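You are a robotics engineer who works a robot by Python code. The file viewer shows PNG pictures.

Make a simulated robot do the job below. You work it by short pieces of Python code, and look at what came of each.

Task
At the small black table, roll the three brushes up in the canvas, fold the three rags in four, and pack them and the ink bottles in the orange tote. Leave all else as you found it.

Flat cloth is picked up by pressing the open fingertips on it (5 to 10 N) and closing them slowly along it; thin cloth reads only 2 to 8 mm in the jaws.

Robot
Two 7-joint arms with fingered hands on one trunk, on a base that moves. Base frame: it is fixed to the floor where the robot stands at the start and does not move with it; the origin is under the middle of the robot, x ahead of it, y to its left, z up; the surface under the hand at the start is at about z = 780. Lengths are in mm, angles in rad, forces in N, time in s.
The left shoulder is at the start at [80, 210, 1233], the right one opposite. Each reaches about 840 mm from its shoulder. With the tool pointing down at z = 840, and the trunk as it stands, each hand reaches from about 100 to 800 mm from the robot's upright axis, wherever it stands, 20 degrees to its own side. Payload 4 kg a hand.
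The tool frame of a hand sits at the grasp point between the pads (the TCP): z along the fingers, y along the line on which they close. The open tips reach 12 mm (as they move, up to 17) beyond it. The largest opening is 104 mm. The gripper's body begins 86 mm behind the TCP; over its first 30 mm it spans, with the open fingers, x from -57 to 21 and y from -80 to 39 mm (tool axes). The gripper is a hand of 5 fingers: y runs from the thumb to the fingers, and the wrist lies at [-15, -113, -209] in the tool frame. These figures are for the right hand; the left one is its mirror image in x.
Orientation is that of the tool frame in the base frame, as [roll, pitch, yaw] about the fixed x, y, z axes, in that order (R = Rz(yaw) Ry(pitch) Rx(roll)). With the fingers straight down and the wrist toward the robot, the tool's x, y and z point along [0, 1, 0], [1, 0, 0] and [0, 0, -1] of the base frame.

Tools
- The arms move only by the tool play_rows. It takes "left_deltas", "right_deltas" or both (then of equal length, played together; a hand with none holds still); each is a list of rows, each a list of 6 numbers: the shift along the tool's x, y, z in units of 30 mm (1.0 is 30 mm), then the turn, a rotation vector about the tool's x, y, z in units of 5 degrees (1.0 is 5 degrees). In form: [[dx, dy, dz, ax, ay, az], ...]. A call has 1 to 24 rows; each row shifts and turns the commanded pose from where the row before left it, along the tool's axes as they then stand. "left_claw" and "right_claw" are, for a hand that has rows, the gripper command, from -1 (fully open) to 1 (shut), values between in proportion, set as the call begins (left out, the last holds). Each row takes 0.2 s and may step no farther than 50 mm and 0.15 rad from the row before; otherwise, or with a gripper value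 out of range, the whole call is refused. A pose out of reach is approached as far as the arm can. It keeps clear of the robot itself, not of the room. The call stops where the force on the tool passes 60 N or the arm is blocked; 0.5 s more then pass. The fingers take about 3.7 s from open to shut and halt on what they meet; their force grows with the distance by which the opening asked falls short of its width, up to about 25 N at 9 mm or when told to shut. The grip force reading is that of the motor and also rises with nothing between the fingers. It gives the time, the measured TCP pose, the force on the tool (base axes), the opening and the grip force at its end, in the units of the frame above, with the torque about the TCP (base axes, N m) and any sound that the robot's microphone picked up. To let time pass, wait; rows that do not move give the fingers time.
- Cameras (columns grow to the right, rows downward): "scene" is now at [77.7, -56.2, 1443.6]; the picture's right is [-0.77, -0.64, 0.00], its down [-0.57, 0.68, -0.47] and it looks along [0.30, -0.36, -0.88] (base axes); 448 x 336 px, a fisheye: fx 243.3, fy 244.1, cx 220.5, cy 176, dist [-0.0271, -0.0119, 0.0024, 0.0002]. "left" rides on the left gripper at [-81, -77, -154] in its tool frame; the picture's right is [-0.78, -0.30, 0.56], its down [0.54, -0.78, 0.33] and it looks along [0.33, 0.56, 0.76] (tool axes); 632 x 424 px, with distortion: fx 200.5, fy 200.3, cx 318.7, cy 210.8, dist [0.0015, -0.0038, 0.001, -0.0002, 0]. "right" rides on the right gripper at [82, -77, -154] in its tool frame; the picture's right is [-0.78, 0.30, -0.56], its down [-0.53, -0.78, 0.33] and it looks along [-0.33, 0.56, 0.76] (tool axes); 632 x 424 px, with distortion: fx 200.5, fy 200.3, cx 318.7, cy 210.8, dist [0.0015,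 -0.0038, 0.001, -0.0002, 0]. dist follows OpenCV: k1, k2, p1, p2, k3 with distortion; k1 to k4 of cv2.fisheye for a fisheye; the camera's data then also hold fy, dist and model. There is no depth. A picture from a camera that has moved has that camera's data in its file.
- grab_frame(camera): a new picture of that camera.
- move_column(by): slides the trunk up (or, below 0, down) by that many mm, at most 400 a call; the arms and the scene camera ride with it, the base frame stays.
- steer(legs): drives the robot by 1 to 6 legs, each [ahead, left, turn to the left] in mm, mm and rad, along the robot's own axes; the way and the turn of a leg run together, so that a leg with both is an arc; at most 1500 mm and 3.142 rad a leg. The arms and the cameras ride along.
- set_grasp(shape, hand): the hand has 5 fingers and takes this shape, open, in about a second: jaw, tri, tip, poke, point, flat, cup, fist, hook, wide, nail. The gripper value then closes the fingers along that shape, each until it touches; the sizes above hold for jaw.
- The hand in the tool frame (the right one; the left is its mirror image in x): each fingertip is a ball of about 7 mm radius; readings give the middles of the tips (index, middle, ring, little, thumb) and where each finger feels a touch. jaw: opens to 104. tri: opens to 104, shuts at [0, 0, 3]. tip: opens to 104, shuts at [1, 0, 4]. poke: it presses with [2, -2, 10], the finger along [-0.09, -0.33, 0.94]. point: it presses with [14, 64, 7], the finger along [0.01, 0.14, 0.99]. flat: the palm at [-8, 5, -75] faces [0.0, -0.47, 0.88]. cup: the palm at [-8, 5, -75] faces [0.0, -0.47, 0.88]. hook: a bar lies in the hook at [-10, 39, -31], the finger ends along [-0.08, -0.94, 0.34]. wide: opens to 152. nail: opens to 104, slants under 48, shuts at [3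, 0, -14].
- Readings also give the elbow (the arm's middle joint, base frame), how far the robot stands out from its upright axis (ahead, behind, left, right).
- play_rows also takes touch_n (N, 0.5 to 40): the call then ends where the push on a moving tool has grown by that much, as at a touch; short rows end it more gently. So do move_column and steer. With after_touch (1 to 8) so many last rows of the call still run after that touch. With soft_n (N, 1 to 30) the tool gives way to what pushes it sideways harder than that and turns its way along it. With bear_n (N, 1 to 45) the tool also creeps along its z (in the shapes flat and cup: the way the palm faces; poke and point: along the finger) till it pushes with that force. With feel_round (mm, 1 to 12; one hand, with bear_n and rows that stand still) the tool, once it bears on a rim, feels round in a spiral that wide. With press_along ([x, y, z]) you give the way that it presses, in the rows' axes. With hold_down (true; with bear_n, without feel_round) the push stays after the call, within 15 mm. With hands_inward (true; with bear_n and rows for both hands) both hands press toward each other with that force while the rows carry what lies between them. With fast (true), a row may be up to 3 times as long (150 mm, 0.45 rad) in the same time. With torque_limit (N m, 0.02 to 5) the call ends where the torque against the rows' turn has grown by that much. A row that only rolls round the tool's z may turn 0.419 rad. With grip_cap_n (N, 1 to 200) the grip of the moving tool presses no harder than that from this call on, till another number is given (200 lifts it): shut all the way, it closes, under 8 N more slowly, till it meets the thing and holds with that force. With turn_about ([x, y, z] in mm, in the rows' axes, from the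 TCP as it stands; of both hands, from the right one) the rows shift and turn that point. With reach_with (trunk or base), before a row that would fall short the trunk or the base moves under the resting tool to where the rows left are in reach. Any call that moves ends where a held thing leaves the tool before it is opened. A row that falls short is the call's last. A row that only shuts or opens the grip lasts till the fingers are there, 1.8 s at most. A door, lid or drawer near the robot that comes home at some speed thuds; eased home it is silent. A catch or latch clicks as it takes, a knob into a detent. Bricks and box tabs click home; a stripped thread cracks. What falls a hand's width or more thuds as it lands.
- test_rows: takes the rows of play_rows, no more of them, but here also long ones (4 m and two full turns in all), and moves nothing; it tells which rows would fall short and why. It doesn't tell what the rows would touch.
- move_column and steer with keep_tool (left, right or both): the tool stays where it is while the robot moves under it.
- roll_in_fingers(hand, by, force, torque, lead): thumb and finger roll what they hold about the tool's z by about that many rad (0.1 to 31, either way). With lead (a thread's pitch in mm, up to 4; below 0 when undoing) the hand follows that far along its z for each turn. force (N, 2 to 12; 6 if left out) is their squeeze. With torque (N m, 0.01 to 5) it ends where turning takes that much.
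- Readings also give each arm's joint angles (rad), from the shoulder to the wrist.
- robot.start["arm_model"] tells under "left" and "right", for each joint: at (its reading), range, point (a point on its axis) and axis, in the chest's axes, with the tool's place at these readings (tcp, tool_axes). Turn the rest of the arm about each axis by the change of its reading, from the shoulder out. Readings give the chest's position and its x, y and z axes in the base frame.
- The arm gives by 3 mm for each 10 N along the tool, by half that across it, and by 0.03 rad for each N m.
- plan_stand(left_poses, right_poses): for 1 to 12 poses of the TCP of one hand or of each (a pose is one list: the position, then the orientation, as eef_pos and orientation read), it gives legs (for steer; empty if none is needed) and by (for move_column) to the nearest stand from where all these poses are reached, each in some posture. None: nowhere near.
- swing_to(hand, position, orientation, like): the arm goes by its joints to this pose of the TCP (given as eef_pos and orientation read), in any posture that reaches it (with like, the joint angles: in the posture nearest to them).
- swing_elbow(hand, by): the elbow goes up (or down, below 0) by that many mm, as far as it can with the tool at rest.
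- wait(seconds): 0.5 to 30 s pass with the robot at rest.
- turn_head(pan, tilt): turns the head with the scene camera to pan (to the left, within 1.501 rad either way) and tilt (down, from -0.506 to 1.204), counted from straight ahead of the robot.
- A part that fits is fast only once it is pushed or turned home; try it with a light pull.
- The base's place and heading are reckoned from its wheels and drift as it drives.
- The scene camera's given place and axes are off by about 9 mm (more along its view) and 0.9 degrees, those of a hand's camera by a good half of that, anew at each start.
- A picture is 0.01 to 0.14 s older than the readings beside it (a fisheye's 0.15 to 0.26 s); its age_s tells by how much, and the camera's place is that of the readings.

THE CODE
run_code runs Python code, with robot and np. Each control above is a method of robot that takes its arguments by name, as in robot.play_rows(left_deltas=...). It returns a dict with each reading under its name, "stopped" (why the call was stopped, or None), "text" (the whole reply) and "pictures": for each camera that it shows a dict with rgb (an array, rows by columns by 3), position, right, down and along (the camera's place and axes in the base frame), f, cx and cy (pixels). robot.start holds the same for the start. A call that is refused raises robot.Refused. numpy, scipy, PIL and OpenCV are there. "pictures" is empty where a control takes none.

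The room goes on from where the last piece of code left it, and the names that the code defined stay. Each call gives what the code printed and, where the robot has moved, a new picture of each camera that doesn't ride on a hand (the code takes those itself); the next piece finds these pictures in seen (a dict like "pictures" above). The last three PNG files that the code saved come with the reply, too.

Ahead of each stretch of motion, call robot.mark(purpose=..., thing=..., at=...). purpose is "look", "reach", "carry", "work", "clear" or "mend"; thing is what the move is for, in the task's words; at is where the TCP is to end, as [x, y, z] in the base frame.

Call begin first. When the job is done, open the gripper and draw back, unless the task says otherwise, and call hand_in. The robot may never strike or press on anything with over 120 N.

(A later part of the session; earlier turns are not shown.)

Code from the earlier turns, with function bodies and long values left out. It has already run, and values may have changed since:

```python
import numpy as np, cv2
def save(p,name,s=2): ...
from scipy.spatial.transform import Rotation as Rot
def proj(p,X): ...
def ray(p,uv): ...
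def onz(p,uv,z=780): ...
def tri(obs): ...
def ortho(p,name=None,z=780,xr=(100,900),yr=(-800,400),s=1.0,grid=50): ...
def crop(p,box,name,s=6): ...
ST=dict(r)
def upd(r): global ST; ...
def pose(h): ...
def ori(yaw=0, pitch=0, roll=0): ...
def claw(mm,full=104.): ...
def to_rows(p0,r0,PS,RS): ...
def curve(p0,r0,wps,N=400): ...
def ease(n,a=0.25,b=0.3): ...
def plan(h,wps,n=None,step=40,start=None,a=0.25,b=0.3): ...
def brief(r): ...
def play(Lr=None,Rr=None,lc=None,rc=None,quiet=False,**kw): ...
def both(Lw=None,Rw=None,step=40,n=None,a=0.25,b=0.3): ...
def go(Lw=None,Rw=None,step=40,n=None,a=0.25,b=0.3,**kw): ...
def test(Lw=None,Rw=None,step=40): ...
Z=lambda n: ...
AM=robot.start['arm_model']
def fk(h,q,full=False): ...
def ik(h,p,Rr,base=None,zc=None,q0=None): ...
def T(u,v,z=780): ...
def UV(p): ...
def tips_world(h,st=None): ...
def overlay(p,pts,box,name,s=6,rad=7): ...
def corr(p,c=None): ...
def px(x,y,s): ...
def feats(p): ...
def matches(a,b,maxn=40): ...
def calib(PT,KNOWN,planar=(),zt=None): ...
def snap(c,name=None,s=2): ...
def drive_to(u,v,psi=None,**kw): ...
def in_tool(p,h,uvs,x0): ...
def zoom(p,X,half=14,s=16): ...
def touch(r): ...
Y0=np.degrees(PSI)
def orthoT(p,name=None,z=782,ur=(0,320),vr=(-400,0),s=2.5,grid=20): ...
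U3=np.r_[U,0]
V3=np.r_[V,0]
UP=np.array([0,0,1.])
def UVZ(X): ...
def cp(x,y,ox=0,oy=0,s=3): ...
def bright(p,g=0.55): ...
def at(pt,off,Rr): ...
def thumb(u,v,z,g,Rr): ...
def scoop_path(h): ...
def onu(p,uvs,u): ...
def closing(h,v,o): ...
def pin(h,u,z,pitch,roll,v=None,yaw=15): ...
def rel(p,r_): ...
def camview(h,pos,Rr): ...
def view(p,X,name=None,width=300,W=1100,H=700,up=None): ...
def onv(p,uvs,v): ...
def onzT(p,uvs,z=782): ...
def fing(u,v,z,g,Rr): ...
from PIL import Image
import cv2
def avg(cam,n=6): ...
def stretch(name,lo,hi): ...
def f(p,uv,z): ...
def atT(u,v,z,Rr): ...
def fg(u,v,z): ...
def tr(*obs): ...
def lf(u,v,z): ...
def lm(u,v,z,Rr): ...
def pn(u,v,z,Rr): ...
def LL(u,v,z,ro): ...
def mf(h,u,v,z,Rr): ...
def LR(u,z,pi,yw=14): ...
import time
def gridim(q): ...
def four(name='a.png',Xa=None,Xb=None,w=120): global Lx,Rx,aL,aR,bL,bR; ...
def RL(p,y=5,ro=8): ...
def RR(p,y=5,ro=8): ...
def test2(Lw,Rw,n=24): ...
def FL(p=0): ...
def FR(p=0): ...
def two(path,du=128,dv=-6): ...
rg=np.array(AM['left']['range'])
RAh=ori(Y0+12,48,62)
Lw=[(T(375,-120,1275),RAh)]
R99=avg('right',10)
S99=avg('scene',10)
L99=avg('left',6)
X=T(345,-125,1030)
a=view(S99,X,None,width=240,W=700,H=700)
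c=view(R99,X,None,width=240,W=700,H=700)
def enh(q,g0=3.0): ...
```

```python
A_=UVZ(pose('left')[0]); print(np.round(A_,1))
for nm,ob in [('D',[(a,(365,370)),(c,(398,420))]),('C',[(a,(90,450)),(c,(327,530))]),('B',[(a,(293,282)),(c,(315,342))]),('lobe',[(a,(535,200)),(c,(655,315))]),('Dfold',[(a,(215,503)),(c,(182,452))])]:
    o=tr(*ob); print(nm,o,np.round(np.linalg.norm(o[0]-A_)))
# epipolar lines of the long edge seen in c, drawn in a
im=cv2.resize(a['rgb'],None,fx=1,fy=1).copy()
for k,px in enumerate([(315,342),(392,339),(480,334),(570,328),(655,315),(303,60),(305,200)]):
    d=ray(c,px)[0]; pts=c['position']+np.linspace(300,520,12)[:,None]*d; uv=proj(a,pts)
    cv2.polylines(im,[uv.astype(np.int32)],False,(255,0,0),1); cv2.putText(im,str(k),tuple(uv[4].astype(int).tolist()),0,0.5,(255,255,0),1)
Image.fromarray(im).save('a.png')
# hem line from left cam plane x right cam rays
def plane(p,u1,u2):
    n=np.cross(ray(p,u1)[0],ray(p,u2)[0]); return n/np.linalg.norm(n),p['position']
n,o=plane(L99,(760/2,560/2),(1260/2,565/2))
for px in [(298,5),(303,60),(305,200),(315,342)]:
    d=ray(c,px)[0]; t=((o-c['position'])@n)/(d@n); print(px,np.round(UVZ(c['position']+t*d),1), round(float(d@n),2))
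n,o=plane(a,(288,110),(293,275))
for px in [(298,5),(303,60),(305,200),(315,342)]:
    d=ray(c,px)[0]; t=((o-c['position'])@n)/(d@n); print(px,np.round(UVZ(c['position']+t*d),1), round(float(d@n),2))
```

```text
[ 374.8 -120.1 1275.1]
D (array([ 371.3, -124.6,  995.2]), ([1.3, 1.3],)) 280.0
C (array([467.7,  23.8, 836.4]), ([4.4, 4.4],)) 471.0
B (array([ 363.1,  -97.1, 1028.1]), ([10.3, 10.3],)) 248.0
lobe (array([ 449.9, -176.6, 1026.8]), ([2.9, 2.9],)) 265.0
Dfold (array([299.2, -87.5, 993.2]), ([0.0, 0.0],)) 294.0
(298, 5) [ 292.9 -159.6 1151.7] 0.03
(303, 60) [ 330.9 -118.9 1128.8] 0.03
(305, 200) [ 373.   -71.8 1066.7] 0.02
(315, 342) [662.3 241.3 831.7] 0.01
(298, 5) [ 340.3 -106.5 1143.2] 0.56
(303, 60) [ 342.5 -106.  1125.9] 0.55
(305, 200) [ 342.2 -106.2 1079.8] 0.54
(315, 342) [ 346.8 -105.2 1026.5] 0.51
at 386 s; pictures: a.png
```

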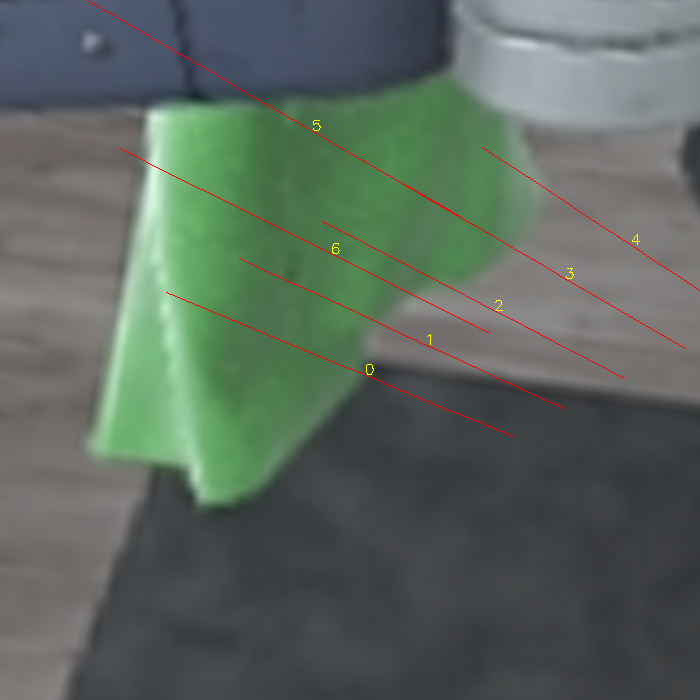

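```python
def desc(Rr):
    y=Rr.apply([0,1,0]); x=Rr.apply([-1,0,0]); z=Rr.apply([0,0,1])
    return 'T az %d el %d hem dip %d long dip %d'%(np.degrees(np.arctan2(y@V3,y@U3)),np.degrees(np.arcsin(y[2])),np.degrees(np.arcsin(-x[2])),np.degrees(np.arcsin(-z[2])))
def marg(h,q):
    rg=np.array(AM[h]['range']); return np.round(np.min(np.minimum(q-rg[:,0],rg[:,1]-q)),2)
for P in ((375,-120,1275),(360,-60,1270)):
  for yw,pt,ro in ((12,48,62),(25,48,85),(35,55,85),(45,65,85),(55,75,90),(25,48,110)):
    Rr=ori(Y0+yw,pt,ro); e,q,el=ik('left',T(*P),Rr); print(P,yw,pt,ro,'err',e,q,marg('left',q),desc(Rr))
def HS(az,dip,tw=0):
    # right hand, handshake: tool z toward azimuth az, dipping by dip; fingers on the right; tw lifts the finger side
    z=np.cos(np.radians(dip))*(np.cos(np.radians(az))*U3+np.sin(np.radians(az))*V3)-np.sin(np.radians(dip))*UP
    y=np.sin(np.radians(az))*U3-np.cos(np.radians(az))*V3
    M=Rot.from_matrix(np.c_[np.cross(y,z),y,z]); return M*Rot.from_euler('z',-tw,degrees=True)
for P in ((358,-105,1042),(370,-80,1042)):
  for az,dip,tw in ((0,0,0),(10,20,0),(30,20,0),(30,20,20),(10,20,25),(45,20,0)):
    Rr=HS(az,dip,tw); e,q,el=ik('right',T(*P),Rr); print(P,az,dip,tw,'err',e,q,marg('right',q),desc(Rr),np.round(UVZ(el)))
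```

```text
(375, -120, 1275) 12 48 62 err 0.0 [ 0.2   1.56 -1.26  1.63  0.   -1.72  0.18] 0.29 T az -32 el 20 hem dip 62 long dip 18
(375, -120, 1275) 25 48 85 err 0.0 [-0.19  1.2  -0.78  1.38 -0.72 -1.7  -0.54] 0.31 T az -22 el 3 hem dip 84 long dip 3
(375, -120, 1275) 35 55 85 err 0.0 [-0.24  1.19 -0.73  1.33 -0.8  -1.7  -0.54] 0.31 T az -19 el 4 hem dip 85 long dip 2
(375, -120, 1275) 45 65 85 err 0.0 [-0.23  1.19 -0.75  1.33 -0.81 -1.7  -0.53] 0.31 T az -19 el 4 hem dip 84 long dip 2
code163:3: RuntimeWarning: invalid value encountered in arcsin
  return 'T az %d el %d hem dip %d long dip %d'%(np.degrees(np.arctan2(y@V3,y@U3)),np.degrees(np.arcsin(y[2])),np.degrees(np.arcsin(-x[2])),np.degrees(np.arcsin(-z[2])))
Traceback (most recent call last):
  File "code163", line 8, in <module>
    Rr=ori(Y0+yw,pt,ro); e,q,el=ik('left',T(*P),Rr); print(P,yw,pt,ro,'err',e,q,marg('left',q),desc(Rr))
                                                                                               ~~~~^^^^
  File "code163", line 3, in desc
    return 'T az %d el %d hem dip %d long dip %d'%(np.degrees(np.arctan2(y@V3,y@U3)),np.degrees(np.arcsin(y[2])),np.degrees(np.arcsin(-x[2])),np.degrees(np.arcsin(-z[2])))
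           ~~~~~~~~~~~~~~~~~~~~~~~~~~~~~~~~~~~~~~^~~~~~~~~~~~~~~~~~~~~~~~~~~~~~~~~~~~~~~~~~~~~~~~~~~~~~~~~~~~~~~~~~~~~~~~~~~~~~~~~~~~~~~~~~~~~~~~~~~~~~~~~~~~~~~~~~~~~~~~~~
ValueError: cannot convert float NaN to integer
at 386 s; pictures: none, as the robot has not moved
```

```python
def desc(Rr):
    y=Rr.apply([0,1,0]); x=Rr.apply([-1,0,0]); z=Rr.apply([0,0,1]); S=lambda t:np.degrees(np.arcsin(np.clip(t,-1,1)))
    return 'T az %d el %d hem dip %d long dip %d'%(np.degrees(np.arctan2(y@V3,y@U3)),S(y[2]),S(-x[2]),S(-z[2]))
for P in ((375,-120,1275),(360,-60,1270)):
  for yw,pt,ro in ((25,48,85),(40,48,90),(55,48,90),(25,48,110),(40,48,115)):
    Rr=ori(Y0+yw,pt,ro); e,q,el=ik('left',T(*P),Rr); print(P,yw,pt,ro,'err',e,q,marg('left',q),desc(Rr))
def HS(az,dip,tw=0):
    z=np.cos(np.radians(dip))*(np.cos(np.radians(az))*U3+np.sin(np.radians(az))*V3)-np.sin(np.radians(dip))*UP
    y=np.sin(np.radians(az))*U3-np.cos(np.radians(az))*V3
    M=Rot.from_matrix(np.c_[np.cross(y,z),y,z]); return M*Rot.from_euler('z',-tw,degrees=True)
for P in ((358,-105,1042),(370,-80,1042)):
  for az,dip,tw in ((-15,10,0),(0,0,0),(10,20,0),(30,20,0),(30,20,20),(10,20,25),(45,20,0)):
    Rr=HS(az,dip,tw); e,q,el=ik('right',T(*P),Rr); print(P,az,dip,tw,'err',e,q,marg('right',q),desc(Rr),np.round(UVZ(el)))
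```

```text
(375, -120, 1275) 25 48 85 err 0.0 [-0.19  1.2  -0.78  1.38 -0.72 -1.7  -0.54] 0.31 T az -22 el 3 hem dip 84 long dip 3
(375, -120, 1275) 40 48 90 err 0.0 [-0.4   1.23 -0.56  1.06 -1.04 -1.73 -0.57] 0.28 T az -8 el 0 hem dip 90 long dip 0
(375, -120, 1275) 55 48 90 err 0.0 [-0.36  1.78 -1.89  0.62  0.39 -1.99  0.01] 0.02 T az 6 el 0 hem dip 90 long dip 0
(375, -120, 1275) 25 48 110 err 0.0 [-0.13  1.2  -0.91  1.38 -0.68 -1.71 -0.88] 0.3 T az -21 el -14 hem dip 70 long dip -13
(375, -120, 1275) 40 48 115 err 0.0 [-0.36  1.2  -0.64  1.06 -1.01 -1.73 -0.95] 0.28 T az -5 el -18 hem dip 65 long dip -16
(360, -60, 1270) 25 48 85 err 0.0 [-0.03  1.11 -0.77  1.6  -0.69 -1.69 -0.63] 0.32 T az -22 el 3 hem dip 84 long dip 3
(360, -60, 1270) 40 48 90 err 0.0 [ 0.06  1.87 -1.77  1.31  0.39 -1.99  0.12] 0.02 T az -8 el 0 hem dip 90 long dip 0
(360, -60, 1270) 55 48 90 err 0.0 [-0.18  1.97 -2.17  0.97  0.77 -1.99  0.23] 0.02 T az 6 el 0 hem dip 90 long dip 0
(360, -60, 1270) 25 48 110 err 0.0 [ 0.04  1.11 -0.92  1.6  -0.66 -1.7  -0.95] 0.31 T az -21 el -14 hem dip 70 long dip -13
(360, -60, 1270) 40 48 115 err 0.0 [ 0.05  1.83 -1.81  1.32  0.35 -1.99 -0.28] 0.02 T az -5 el -18 hem dip 65 long dip -16
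(358, -105, 1042) -15 10 0 err 47.1 [ 1.85 -1.13 -1.96  0.65  0.71  1.5   0.03] 0.02 T az -105 el 0 hem dip 80 long dip 10 [ -98. -161. 1098.]
(358, -105, 1042) 0 0 0 err 5.7 [ 1.85 -1.13 -1.72  0.62  0.31  1.3   0.28] 0.02 T az -90 el 0 hem dip 90 long dip 0 [ -98. -159. 1102.]
(358, -105, 1042) 10 20 0 err 0.0 [ 1.76 -1.04 -2.04  0.99  1.03  1.08 -0.42] 0.11 T az -80 el 0 hem dip 70 long dip 20 [-124. -170. 1073.]
(358, -105, 1042) 30 20 0 err 0.0 [-0.49  0.65 -0.56  1.36  2.3   1.35 -0.64] 0.56 T az -60 el 0 hem dip 70 long dip 19 [   1. -355.  983.]
(358, -105, 1042) 30 20 20 err 0.0 [-0.29  0.63 -0.85  1.37  2.2   1.25 -0.74] 0.66 T az -52 el 18 hem dip 62 long dip 20 [  11. -392.  982.]
(358, -105, 1042) 10 20 25 err 0.0 [-0.67  0.73 -0.5   1.04  1.95  1.51 -0.68] 0.5 T az -70 el 23 hem dip 58 long dip 19 [   1. -314.  998.]
(358, -105, 1042) 45 20 0 err 0.0 [-0.19  0.59 -0.77  1.52  2.54  1.12 -0.8 ] 0.32 T az -45 el 0 hem dip 70 long dip 20 [   3. -408.  976.]
(370, -80, 1042) -15 10 0 err 66.7 [ 1.85 -1.13 -2.    0.63  0.73  1.49  0.02] 0.02 T az -105 el 0 hem dip 80 long dip 10 [ -98. -162. 1097.]
(370, -80, 1042) 0 0 0 err 0.1 [-0.93  1.1  -0.28  0.23  1.85  1.65  0.24] 0.2 T az -90 el 0 hem dip 90 long dip 0 [   5. -219. 1080.]
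(370, -80, 1042) 10 20 0 err 0.0 [-0.88  0.92 -0.15  0.81  1.98  1.54 -0.38] 0.47 T az -80 el 0 hem dip 70 long dip 20 [  -7. -251. 1035.]
(370, -80, 1042) 30 20 0 err 0.0 [-0.58  0.72 -0.48  1.22  2.28  1.32 -0.61] 0.58 T az -60 el 0 hem dip 70 long dip 19 [   6. -331.  994.]
(370, -80, 1042) 30 20 20 err 0.0 [-0.39  0.69 -0.77  1.24  2.19  1.24 -0.71] 0.67 T az -52 el 18 hem dip 62 long dip 20 [  18. -368.  992.]
(370, -80, 1042) 10 20 25 err 0.0 [-0.74  0.82 -0.45  0.88  1.94  1.49 -0.63] 0.52 T az -70 el 23 hem dip 58 long dip 19 [   6. -290. 1015.]
(370, -80, 1042) 45 20 0 err 0.0 [-0.31  0.64 -0.67  1.4   2.51  1.09 -0.78] 0.35 T az -45 el 0 hem dip 70 long dip 20 [  11. -384.  983.]
at 386 s; pictures: none, as the robot has not moved
```

```python
RAh=ori(Y0+24,48,100)
RB=HS(35,20,15)
Lw=[(T(378,-135,1275),RAh)]
Rw=[(T(270,-290,1085),Rot.from_quat(Rot.concatenate([pose('right')[1],RB]).mean().as_quat())),(T(280,-225,1075),RB)]
Rg=[(T(370,-140,1042),RB)]
print(desc(pose('right')[1]),desc(RB))
ok=test2(Lw,Rw); test2(Lw+[Lw[-1]],Rw+Rg)
```

```text
T az 41 el 34 hem dip 0 long dip 55 T az -49 el 14 hem dip 65 long dip 20
every row is in reach
every row is in reach
at 386 s; pictures: scene
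```

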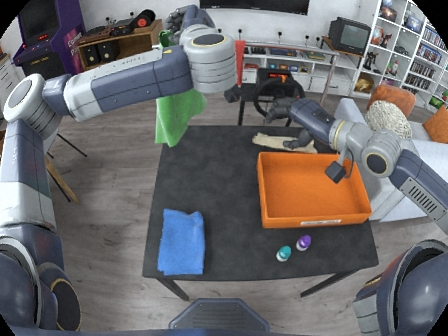

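```python
Rw=[(T(255,-300,1090),Rw[0][1]),(T(262,-245,1078),RB)]
if test2(Lw,Rw):
    robot.mark(purpose='reach',thing='green rag',at=[float(x) for x in Rw[-1][0]])
    r=go(Lw,Rw,n=16,rc=claw(38))
    print(np.round(ST['left_fingertips'],1))
    time.sleep(1.5)
    S100=avg('scene',8); L100=avg('left',4); R100=avg('right',8)
    X=T(360,-150,1060)
    a=view(S100,X,None,width=260,W=700,H=700); c=view(R100,X,None,width=260,W=700,H=700)
    Image.fromarray(np.vstack([np.hstack([gridim(a),gridim(c)]),np.hstack([gridim(enh(a)),gridim(enh(c))])])).save('b.png')
    Image.fromarray(np.hstack([L100['rgb'],R100['rgb']])).save('a.png')
    for p in (S100,L100,R100): print(np.round(UVZ(p['position'])))
```

```text
every row is in reach
t=390.4 stopped=None
 left [751.3, -25.9, 1275.2] [-0.804, -1.398, -1.286] F[1.2, 0.5, 0.4] gap 0.0 gf 13.7 q[-0.012, 1.852, -1.752, 1.347, 0.319, -1.815, -0.065] el[517.0, 144.0, 1319.0]
 right [624.5, -124.2, 1078.1] [2.522, -1.134, 1.177] F[0.9, -2.4, -1.9] gap 39.3 gf 0.1 q[1.461, -0.07, -2.103, 2.1, -0.901, -0.911, 1.831] el[173.0, -253.0, 932.0]
  # left joints allow a turn about the tool's z of: [1.571, -1.047]
  # right joints allow a turn about the tool's z of: [1.571, -2.618]
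 base [131.7, -45.9, -0.096] chest z 1232.0
[[ -6.1   4.7   4.8]
 [ 10.7   6.2   4.9]
 [ 26.9  -0.3   1.2]
 [ 40.8   0.4 -11.9]
 [  0.9  -8.7   4.7]]
[-131. -223. 1469.]
[ 241. -227. 1189.]
[  99. -243. 1186.]
at 395 s; pictures: scene, b.png, a.png
```

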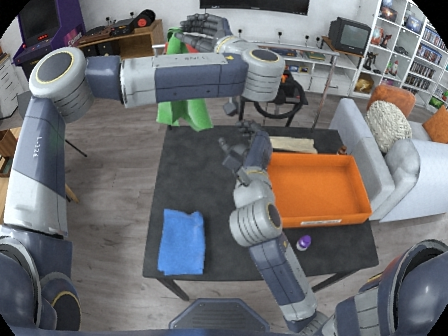

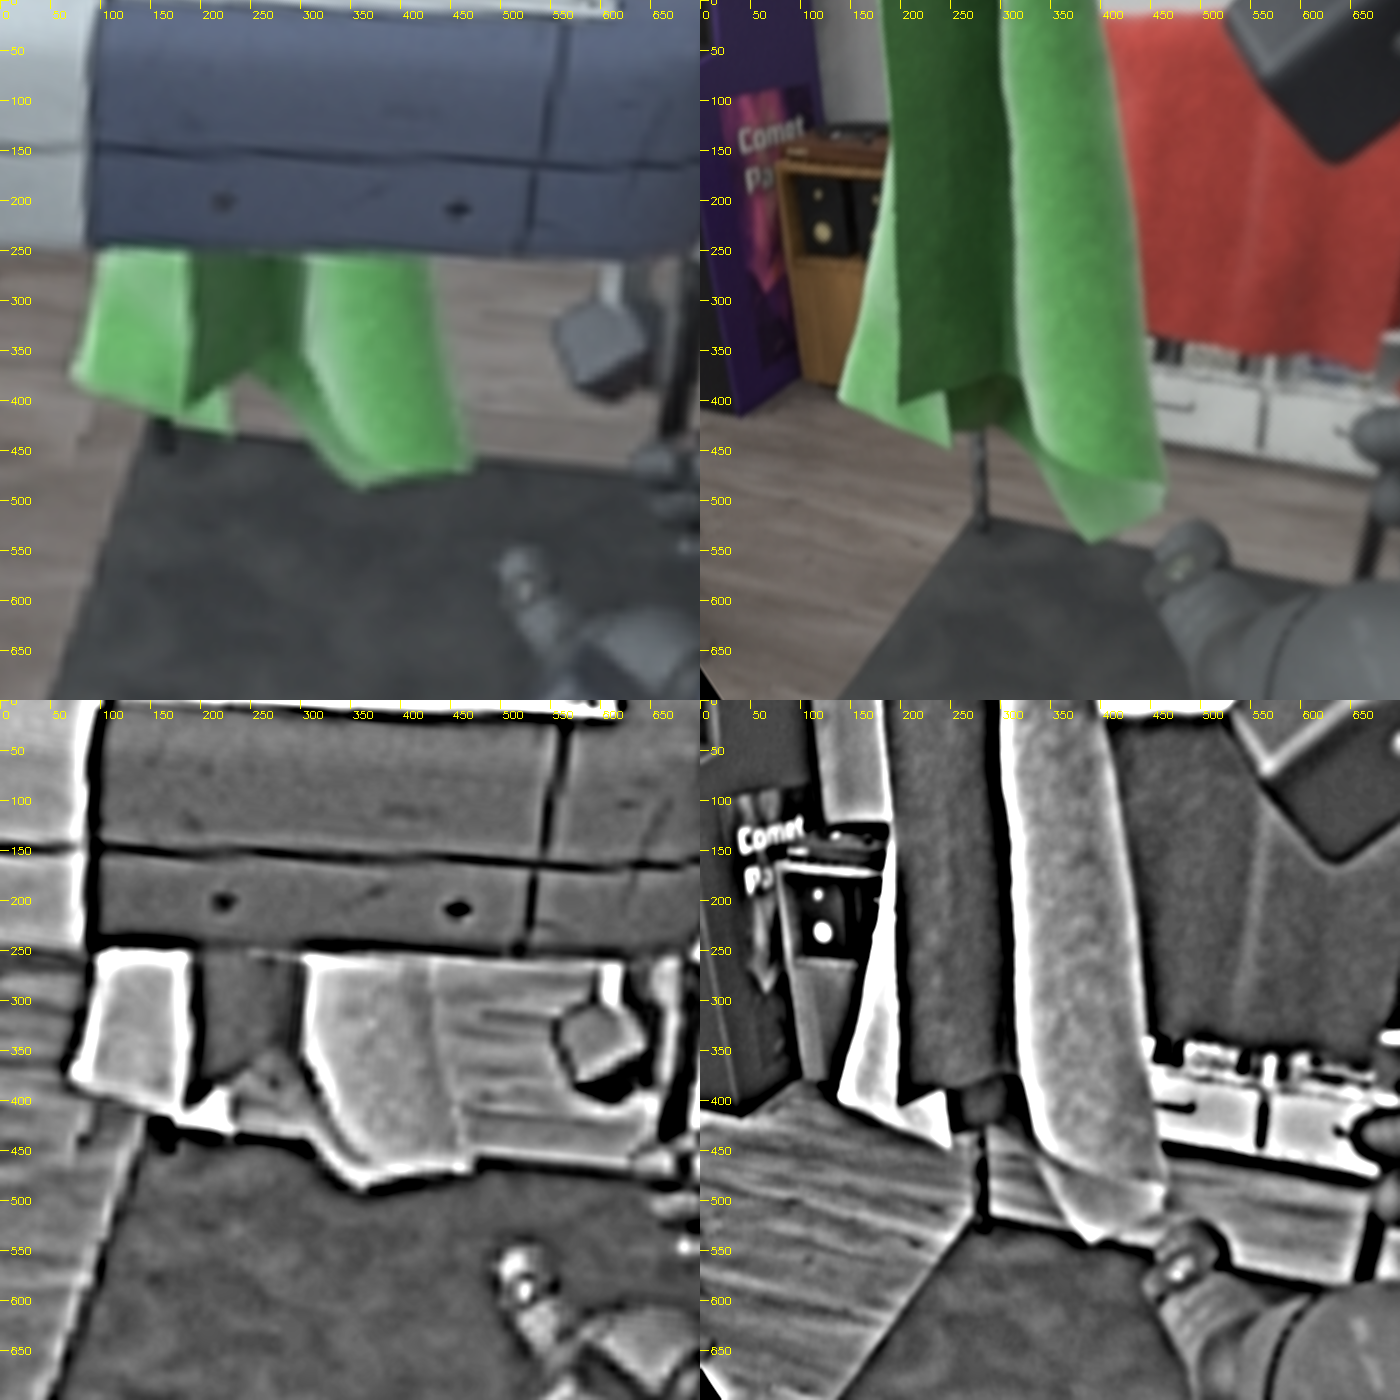

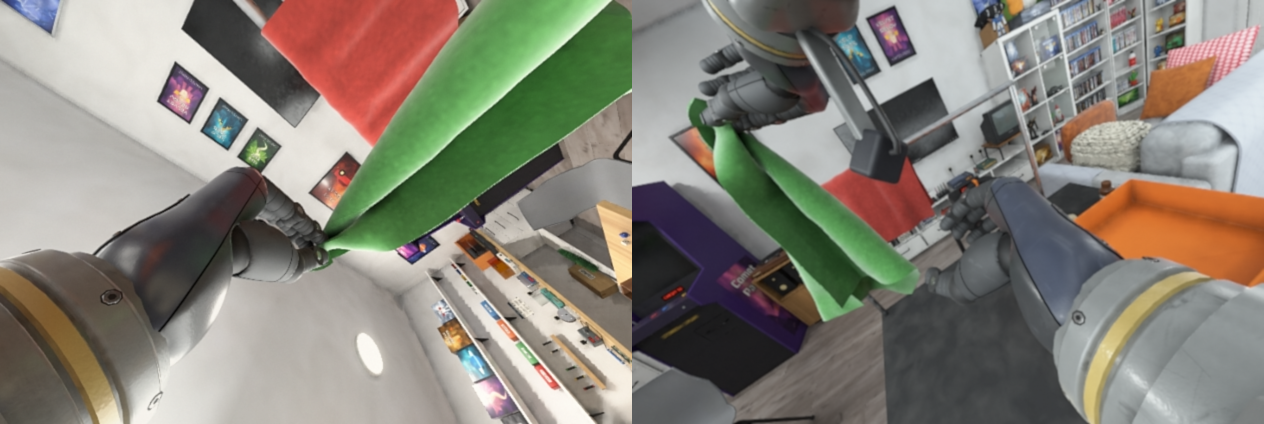

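```python
A_=UVZ(pose('left')[0]); print(np.round(A_,1))
for nm,ob in [('B',[(a,(178,412)),(c,(199,405))]),('D',[(a,(232,435)),(c,(248,447))]),('Dfold',[(a,(73,378)),(c,(138,400))]),('valley',[(a,(255,370)),(c,(290,374))]),('C',[(a,(358,488)),(c,(392,542))]),('rlobe',[(a,(470,465)),(c,(463,487))]),('rlobe2',[(a,(370,470)),(c,(380,465))])]:
    o=tr(*ob); print(nm,o,np.round(np.linalg.norm(o[0]-A_)))
n,o=plane(L100,(395,238),(630,135))
for px in [(180,5),(192,200),(199,405)]:
    d=ray(c,px)[0]; t=((o-c['position'])@n)/(d@n); print('hem L',px,np.round(UVZ(c['position']+t*d),1), round(float(d@n),2))
n,o=plane(a,(190,255),(186,400))
for px in [(180,5),(192,200),(199,405)]:
    d=ray(c,px)[0]; t=((o-c['position'])@n)/(d@n); print('hem S',px,np.round(UVZ(c['position']+t*d),1), round(float(d@n),2))
tw=tips_world('right'); print(proj(a,tw[4]).round(),proj(c,tw[4]).round())
b=view(L100,T(350,-120,1150),'a.png',width=260,W=700,H=700)
```

```text
[ 377.9 -133.7 1275.2]
B (array([ 356.5,  -84.2, 1025.4]), ([1.6, 1.6],)) 256.0
D (array([ 367.3, -101.3, 1004.2]), ([0.1, 0.1],)) 273.0
Dfold (array([397.8, -26.9, 998.6]), ([0.4, 0.4],)) 297.0
valley (array([ 380.6, -112.2, 1031.9]), ([4.0, 4.0],)) 244.0
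C (array([ 446.5, -142. ,  906.4]), ([1.5, 1.5],)) 375.0
rlobe (array([ 351.7, -197.3, 1015.6]), ([0.2, 0.2],)) 269.0
rlobe2 (array([ 342.7, -163.8, 1020.5]), ([4.5, 4.5],)) 259.0
hem L (180, 5) [ 351.5  -94.6 1177.9] -0.32
hem L (192, 200) [ 317.  -113.7 1123.6] -0.36
hem L (199, 405) [ 286.4 -128.6 1070.2] -0.38
hem S (180, 5) [ 337.5 -102.8 1178.3] 0.32
hem S (192, 200) [ 347.6  -95.5 1114.8] 0.3
hem S (199, 405) [ 354.6  -86.9 1028.2] 0.26
[[529. 574.]] [[491. 554.]]
at 395 s; pictures: a.png
```

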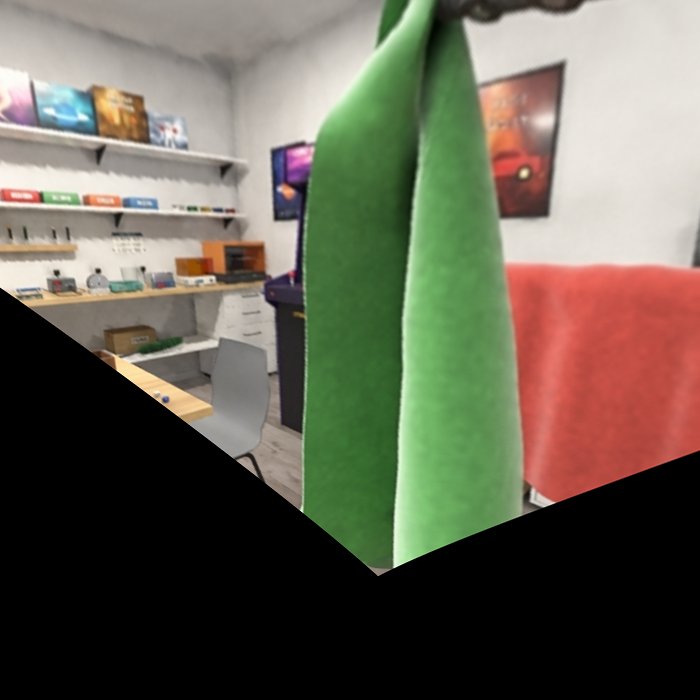

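```python
n,o=plane(b,(307,250),(303,505))
for px in [(180,5),(192,200),(199,405)]:
    d=ray(c,px)[0]; t=((o-c['position'])@n)/(d@n); print('hem L',px,np.round(UVZ(c['position']+t*d),1), round(float(d@n),2))
for px in [(190,255),(186,400),(178,412)]:
    d=ray(a,px)[0]; t=((o-a['position'])@n)/(d@n); print('hem L x S',px,np.round(UVZ(a['position']+t*d),1), round(float(d@n),2))
# left silhouette of the right lobe
n2,o2=plane(b,(404,300),(394,550))
for px in [(303,20),(312,200),(322,380)]:
    d=ray(c,px)[0]; t=((o2-c['position'])@n2)/(d@n2); print('lobe',px,np.round(UVZ(c['position']+t*d),1), round(float(d@n2),2))
tl=tips_world('left'); 
c2=view(R100,pose('left')[0],None,width=160,W=600,H=500); im=c2['rgb'].copy()
for q in proj(c2,tl): cv2.circle(im,(int(q[0]),int(q[1])),26,(255,0,0),1)
a2=view(S100,pose('right')[0],None,width=160,W=600,H=500); im2=a2['rgb'].copy()
for q in proj(a2,tips_world('right')): cv2.circle(im2,(int(q[0]),int(q[1])),26,(255,0,0),1)
Image.fromarray(np.hstack([im,im2])).save('a.png')
```

```text
hem L (180, 5) [ 351.   -94.9 1177.9] -0.34
hem L (192, 200) [ 346.6  -96.1 1115.1] -0.33
hem L (199, 405) [ 345.1  -92.7 1034.1] -0.3
hem L x S (190, 255) [ 347.1  -95.  1107.2] -0.49
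hem L x S (186, 400) [ 348.4  -88.9 1037.5] -0.45
hem L x S (178, 412) [ 351.6  -84.5 1028. ] -0.45
lobe (303, 20) [ 367.8 -130.7 1173.2] -0.25
lobe (312, 200) [ 360.5 -135.7 1115.2] -0.25
lobe (322, 380) [ 351.1 -142.2 1050.4] -0.24
at 395 s; pictures: a.png
```

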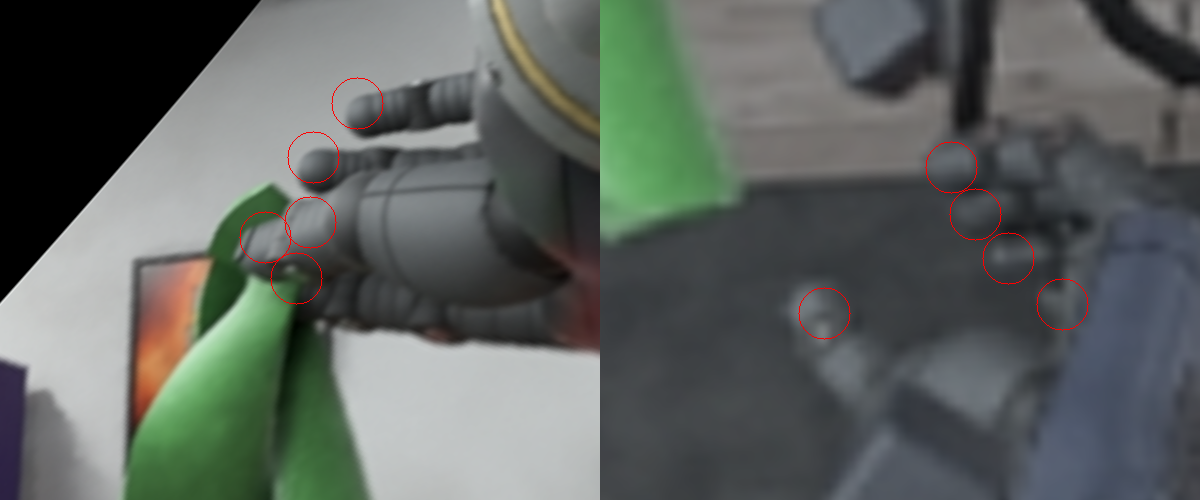

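```python
RB=HS(12,10,8)
P=T(362,-95,1046); zt=RB.apply([0,0,1])
Rw=[(T(290,-170,1062),HS(24,15,12)),(P-52*zt,RB)]
ok=test2(None,Rw+[(P,RB)])
if ok:
    robot.mark(purpose='reach',thing='green rag',at=[float(x) for x in P])
    r=go(None,Rw,n=11,rc=claw(42))
    S101=avg('scene',6); L101=avg('left',4); R101=avg('right',8)
    X=T(355,-95,1045)
    a1=view(S101,X,None,width=170,W=700,H=700); c1=view(R101,X,None,width=170,W=700,H=700)
    Image.fromarray(np.hstack([gridim(a1),gridim(c1)])).save('b.png')
    Image.fromarray(np.hstack([L101['rgb'],R101['rgb']])).save('a.png')
    print(np.round(UVZ(R101['position'])), np.round([UVZ(t) for t in tips_world('right')],1))
```

```text
every row is in reach
t=397.7 stopped=None
 left [751.7, -25.5, 1275.4] [-0.804, -1.398, -1.286] F[1.2, 1.6, 0.3] gap 0.0 gf 14.0 q[-0.014, 1.852, -1.754, 1.346, 0.319, -1.815, -0.065] el[517.0, 144.0, 1319.0]
 right [688.9, 8.4, 1055.1] [2.45, -1.348, 0.817] F[-0.5, -1.9, -0.8] gap 42.6 gf 0.1 q[1.623, -0.813, -2.157, 1.155, -2.119, -1.087, 2.798] el[204.0, -53.0, 1018.0]
  # right joints allow a turn about the tool's z of: [0.873, -1.571]
 base [131.7, -45.9, -0.096] chest z 1232.6
[ 150.  -53. 1148.] [[ 323.9 -130.8 1064.8]
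 [ 320.8 -133.3 1047.9]
 [ 316.2 -137.7 1032.5]
 [ 302.6 -145.7 1021.2]
 [ 308.9  -76.8 1050.9]]
at 398 s; pictures: scene, b.png, a.png
```

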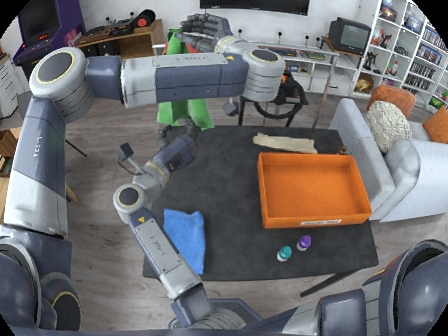

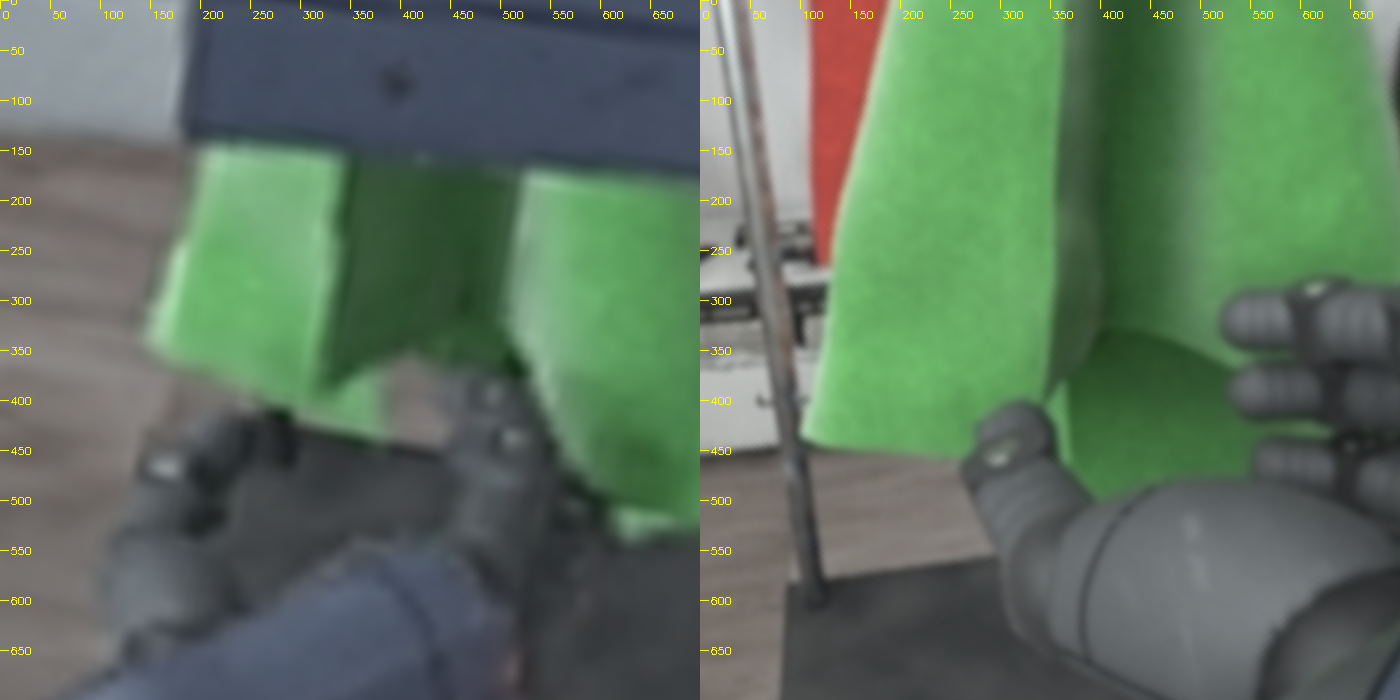

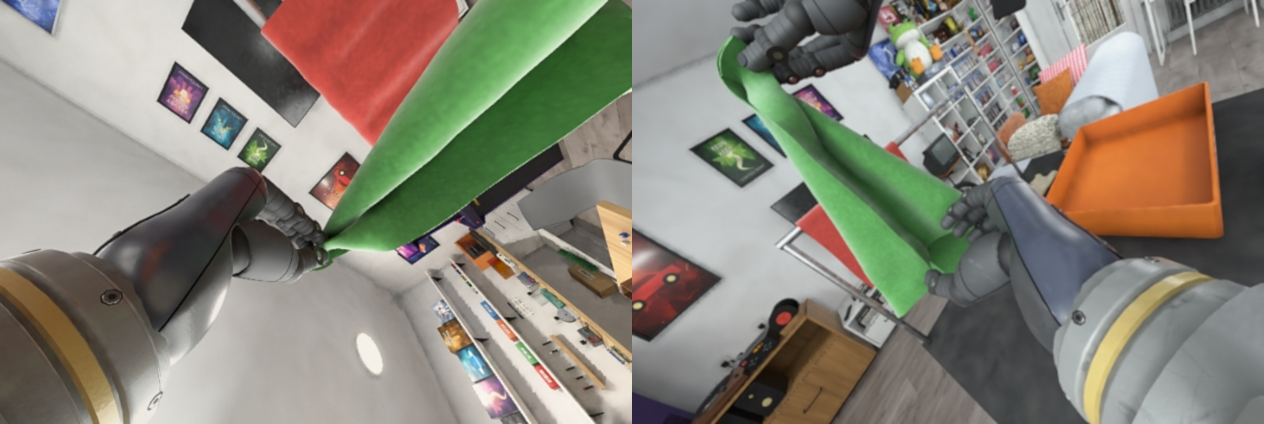

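```python
print('B',tr((c,(199,405)),(c1,(345,398))))
print('Dfold',tr((c,(138,400)),(c1,(102,437))))
n,o=plane(c1,(367,395),(371,458))
for px in [(243,400),(248,447)]:
    d=ray(c,px)[0]; t=((o-c['position'])@n)/(d@n); print('D edge',px,np.round(UVZ(c['position']+t*d),1), round(float(d@n),2))
n,o=plane(c1,(356,200),(348,380))
for px in [(194,280),(197,350),(199,405)]:
    d=ray(c,px)[0]; t=((o-c['position'])@n)/(d@n); print('hem',px,np.round(UVZ(c['position']+t*d),1), round(float(d@n),2))
im=c1['rgb'].copy()
for k,px in enumerate([(199,405),(220,399),(243,393),(270,380),(300,373)]):
    d=ray(c,px)[0]; pts=c['position']+np.linspace(300,380,9)[:,None]*d; uv=proj(c1,pts)
    cv2.polylines(im,[uv.astype(np.int32)],False,(255,0,0),1); cv2.putText(im,str(k),tuple(uv[0].astype(int).tolist()),0,0.5,(255,255,0),1)
    for q in uv: cv2.circle(im,(int(q[0]),int(q[1])),2,(255,255,0),-1)
    print(k,np.round(UVZ(pts[0])),np.round(UVZ(pts[-1])))
Image.fromarray(im[200:560,200:560]).resize((1080,1080),Image.LANCZOS).save('a.png')
```

```text
B (array([ 346.5,  -92.3, 1034.9]), ([1.5, 1.5],))
Dfold (array([ 392.3,  -31.1, 1003.8]), ([1.8, 1.8],))
D edge (243, 400) [ 365.  -101.5 1027.9] 0.58
D edge (248, 447) [ 364.5 -102.8 1006.1] 0.57
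hem (194, 280) [ 346.2  -94.5 1085.5] 0.64
hem (197, 350) [ 346.1  -93.3 1057.3] 0.62
hem (199, 405) [ 345.8  -92.3 1033.6] 0.6
0 [ 326. -105. 1046.] [ 386.  -68. 1009.]
1 [ 330. -111. 1048.] [ 392.  -76. 1011.]
2 [ 335. -118. 1049.] [ 397.  -84. 1012.]
3 [ 341. -126. 1052.] [ 405.  -95. 1017.]
4 [ 346. -136. 1054.] [ 412. -107. 1019.]
at 398 s; pictures: a.png
```

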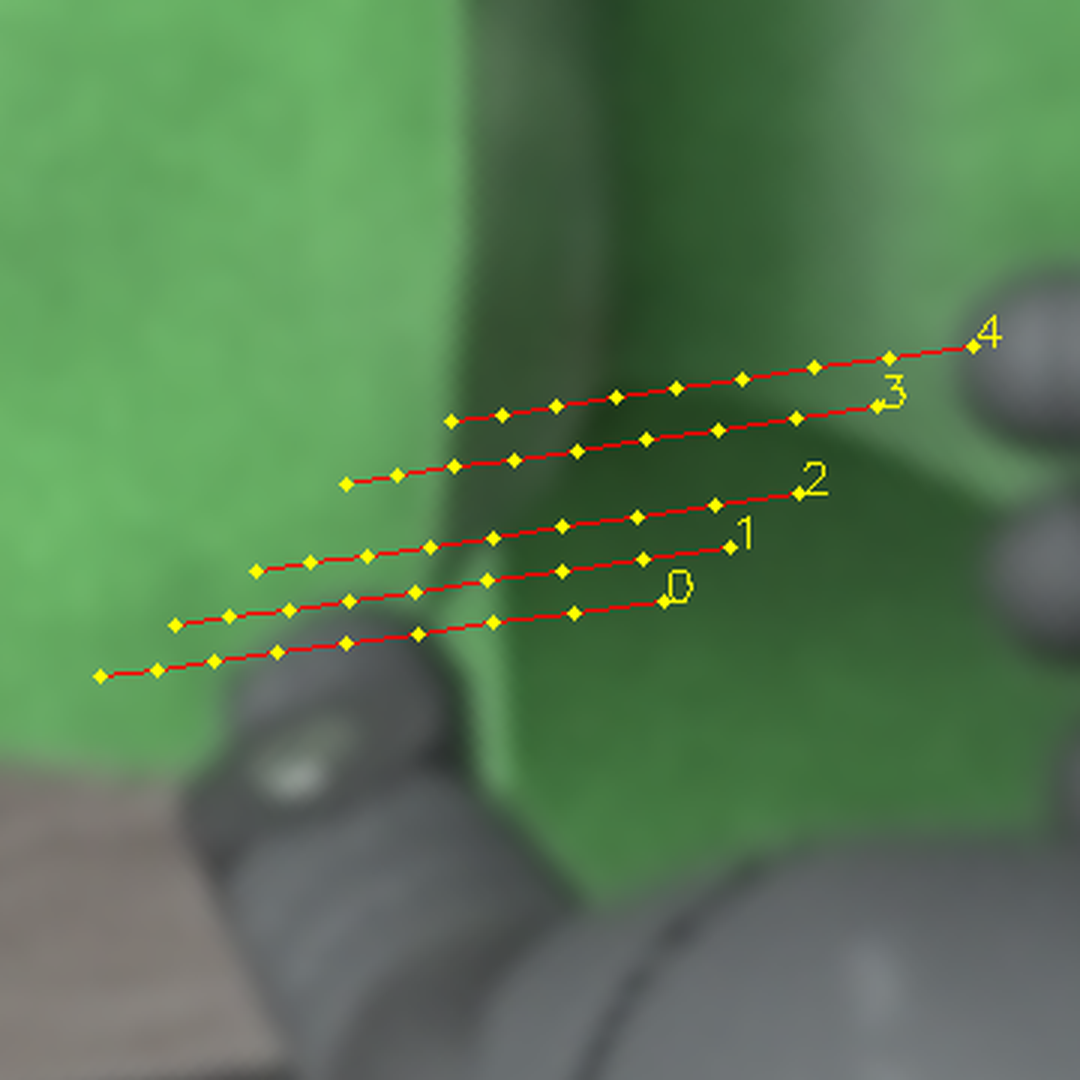

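```python
Rw=[pn(359,-97.5,1050,RB)]
robot.mark(purpose='reach',thing='green rag',at=[float(x) for x in Rw[-1][0]])
r=go(None,Rw,n=6,rc=claw(34),quiet=True)
R102=avg('right',4); c2=view(R102,T(355,-95,1045),None,width=130,W=600,H=600)
print(np.round([UVZ(t) for t in tips_world('right')],1))
Image.fromarray(gridim(c2)).save('b.png')
S102=avg('scene',6); a2=view(S102,T(355,-95,1045),None,width=130,W=600,H=600)
Image.fromarray(np.hstack([gridim(a2),gridim(c2)])).save('b.png')
```

```text
[[ 365.1 -120.3 1058.9]
 [ 362.6 -122.2 1042. ]
 [ 356.8 -127.8 1026.6]
 [ 343.5 -133.7 1016. ]
 [ 352.   -73.4 1046.1]]
at 399 s; pictures: scene, b.png
```

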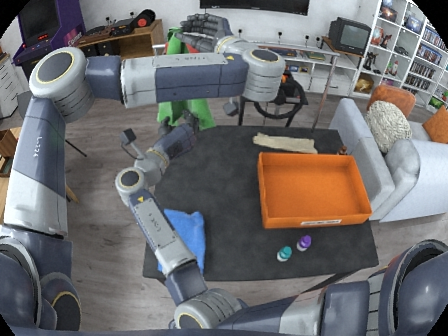

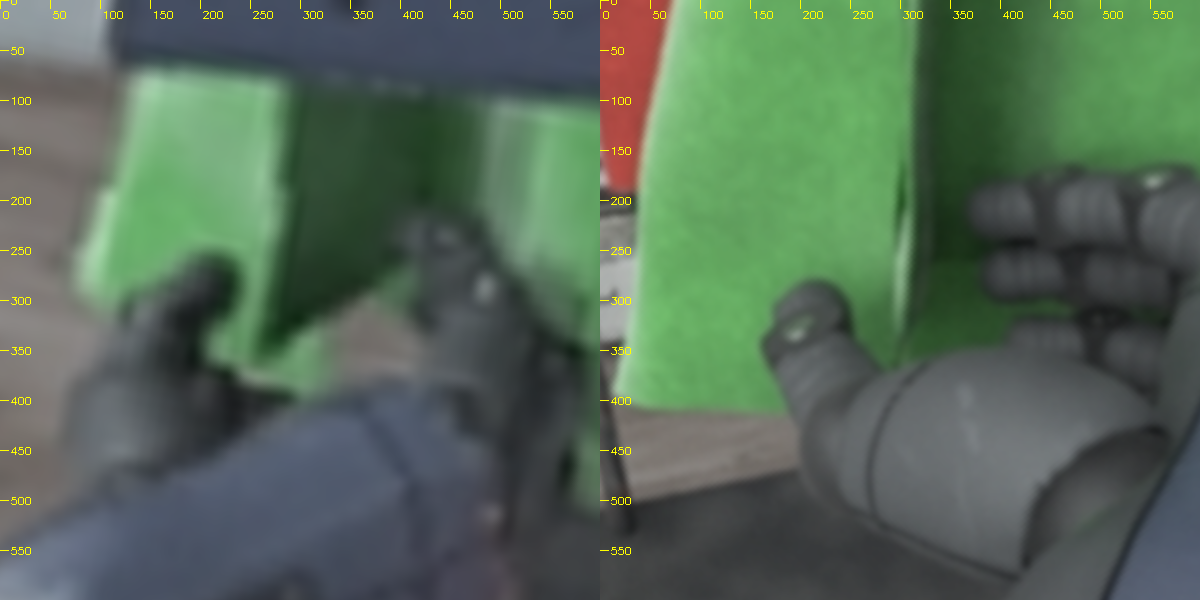

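```python
r=play(None,Z(6),rc=1)
print(np.round(ST['right_fingertips'],1))
R103=avg('right',4); c2=view(R103,T(355,-95,1045),None,width=130,W=600,H=600)
S103=avg('scene',6); a2=view(S103,T(355,-95,1045),None,width=130,W=600,H=600)
Image.fromarray(np.hstack([gridim(a2),gridim(c2)])).save('b.png')
```

```text
t=402.3 stopped=None
 left [751.7, -25.5, 1275.3] [-0.804, -1.398, -1.286] F[1.5, 1.6, -0.5] gap 0.0 gf 14.0 q[-0.014, 1.852, -1.754, 1.346, 0.319, -1.815, -0.065] el[517.0, 144.0, 1319.0]
 right [732.4, 11.2, 1050.4] [2.474, -1.35, 0.788] F[-0.9, -2.1, -1.3] gap 0.0 gf 14.1 q[1.785, -0.887, -2.206, 0.976, -2.169, -1.066, 2.869] el[243.0, -44.0, 1034.0]
  # left_mean force: [1.34, 1.44, 0.0]
  # right_mean force: [-0.84, -2.02, -1.65]
  # right joints allow a turn about the tool's z of: [0.698, -1.222]
 base [131.7, -45.9, -0.096] chest z 1232.6
[[  1.8   1.6   3.8]
 [ -9.9   0.8   5.2]
 [-27.1  -0.4   0.7]
 [-42.9   2.4 -11.8]
 [ -2.  -11.3   4.1]]
at 402 s; pictures: scene, b.png
```

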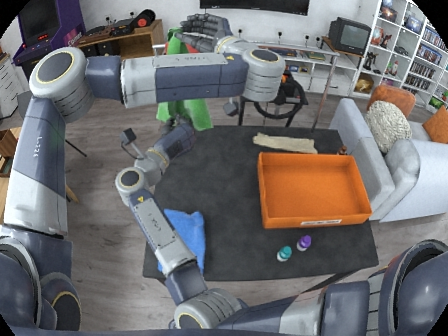

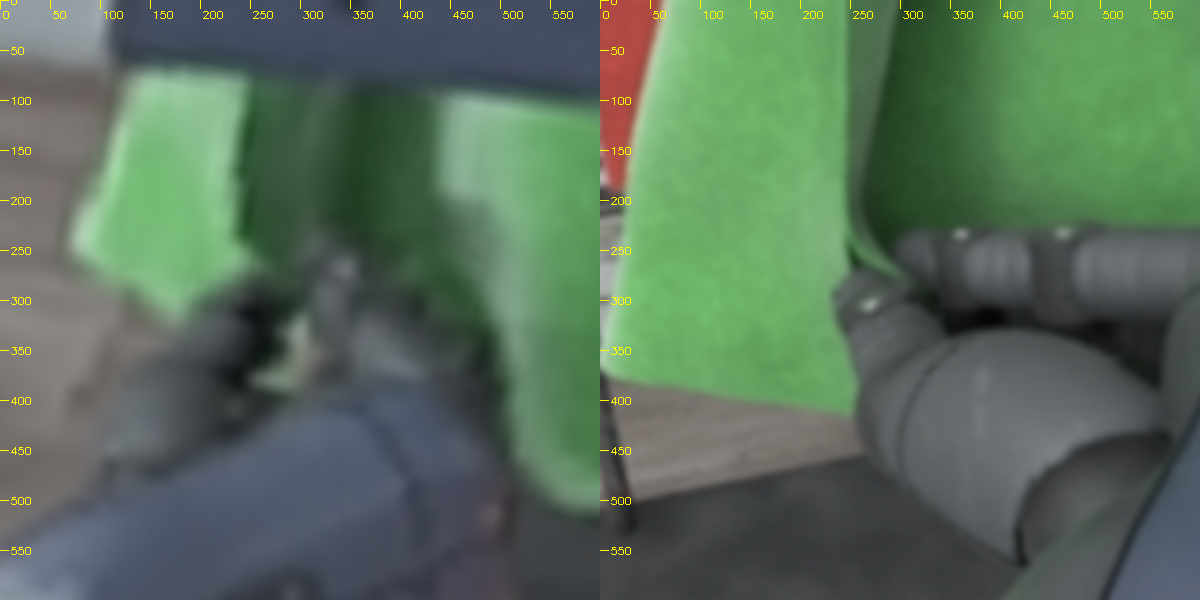

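```python
from scipy.spatial.transform import Slerp
pl,Rl0=pose('left'); pr,Rr0=pose('right')
sl=Slerp([0,1],Rot.concatenate([Rl0,RL(15,5,5)])); sr=Slerp([0,1],Rot.concatenate([Rr0,RR(15,5,5)]))
Lw=[];Rw=[]
for s_,cen,ang,dist in [(0.25,(345,-135,1168),14,218),(0.5,(335,-152,1180),40,218),(0.75,(330,-165,1192),66,220),(1,(325,-170,1200),90,224)]:
    e=np.sin(np.radians(ang))*V3+np.cos(np.radians(ang))*UP+U3*0.16*(1-s_); e/=np.linalg.norm(e)
    Lw.append((T(*cen)+e*dist/2,sl(s_))); Rw.append((T(*cen)-e*dist/2,sr(s_)))
print([np.round(UVZ(w[0])) for w in Lw],[np.round(UVZ(w[0])) for w in Rw])
test2(Lw,Rw)
```

```text
[array([ 358., -109., 1273.]), array([ 344.,  -82., 1263.]), array([ 334.,  -65., 1237.]), array([ 325.,  -58., 1200.])] [array([ 332., -161., 1063.]), array([ 326., -222., 1097.]), array([ 326., -265., 1147.]), array([ 325., -282., 1200.])]
right hand would fall short: row 18, 19, 20, 21, 22, 23, 24 (row 18: joint 1, 2 at its end (1 is at the shoulder); short by 11.0 mm and 0.07 rad; the last pose is in reach with the trunk moved by -50.0 mm; with reach_with the robot looks for a place from which the rows are in reach)
at 402 s; pictures: scene
```

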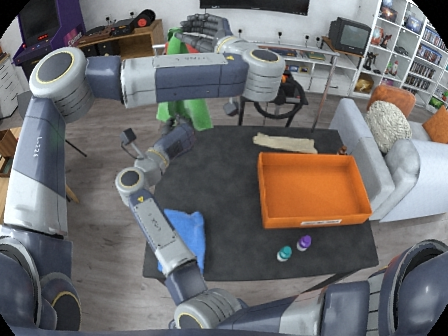

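```python
def pairpath(rs):
    Lw=[];Rw=[]
    for (u,v,z),Rr_,ang,s_,du in rs:
        e=np.sin(np.radians(ang))*V3+np.cos(np.radians(ang))*UP+U3*du; e/=np.linalg.norm(e)
        Rw.append((T(u,v,z),Rr_)); Lw.append((T(u,v,z)+e*220,sl(s_)))
    return Lw,Rw
cands={
'a':[((320,-190,1065),HS(30,20,15),22,0.25,0.15),((310,-260,1095),Rot.concatenate([HS(35,20,15),ori(Y0+42,35,0)]).mean(),48,0.55,0.1),((320,-285,1140),ori(Y0+30,35,5),72,0.8,0.03),((330,-285,1190),RR(25,8,5),90,1,0)],
'b':[((330,-190,1065),HS(25,30,15),22,0.25,0.15),((335,-260,1095),ori(Y0+10,45,40),48,0.55,0.1),((345,-285,1140),ori(Y0+10,45,18),72,0.8,0.03),((350,-285,1190),RR(40,8,5),90,1,0)],
'c':[((330,-190,1065),HS(20,25,15),22,0.25,0.15),((335,-260,1095),ori(Y0-10,35,40),48,0.55,0.1),((345,-285,1140),ori(Y0-10,35,18),72,0.8,0.03),((350,-285,1190),RR(30,0,5),90,1,0)],
'd':[((330,-190,1055),HS(30,35,15),20,0.25,0.15),((335,-265,1070),ori(Y0+5,25,35),42,0.55,0.1),((345,-285,1110),ori(Y0+5,20,15),66,0.8,0.03),((350,-285,1190),RR(25,5,5),90,1,0)],
}
for k,rs in cands.items():
    Lw,Rw=pairpath(rs); print(k,end=' '); test2(Lw,Rw)
```

```text
a right hand would fall short: row 14, 15, 16, 17, 18, 19, 20, 23, 24 (row 14: joint 1 at its end (1 is at the shoulder); short by 4.0 mm and 0.035 rad; the last pose is in reach with the trunk moved by -50.0 mm; with reach_with the robot looks for a place from which the rows are in reach)
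b right hand would fall short: row 18, 19, 21, 22, 23, 24 (row 18: joint 1, 2 at its end (1 is at the shoulder); short by 6.0 mm and 0.035 rad; the last pose is in reach with the trunk moved by 50.0 mm; with reach_with the robot looks for a place from which the rows are in reach)
c right hand would fall short: row 21, 22, 23, 24 (row 21: joint 1, 2 at its end (1 is at the shoulder); short by 10.0 mm and 0.07 rad; the last pose is in reach with the trunk moved by -100.0 mm; with reach_with the robot looks for a place from which the rows are in reach)
d right hand would fall short: row 15, 16, 17, 18, 19, 20, 21, 23, 24 (row 15: joint 1, 2 at its end (1 is at the shoulder); short by 8.0 mm and 0.07 rad; the last pose is in reach with the trunk moved by -50.0 mm; with reach_with the robot looks for a place from which the rows are in reach)
at 402 s; pictures: scene
```

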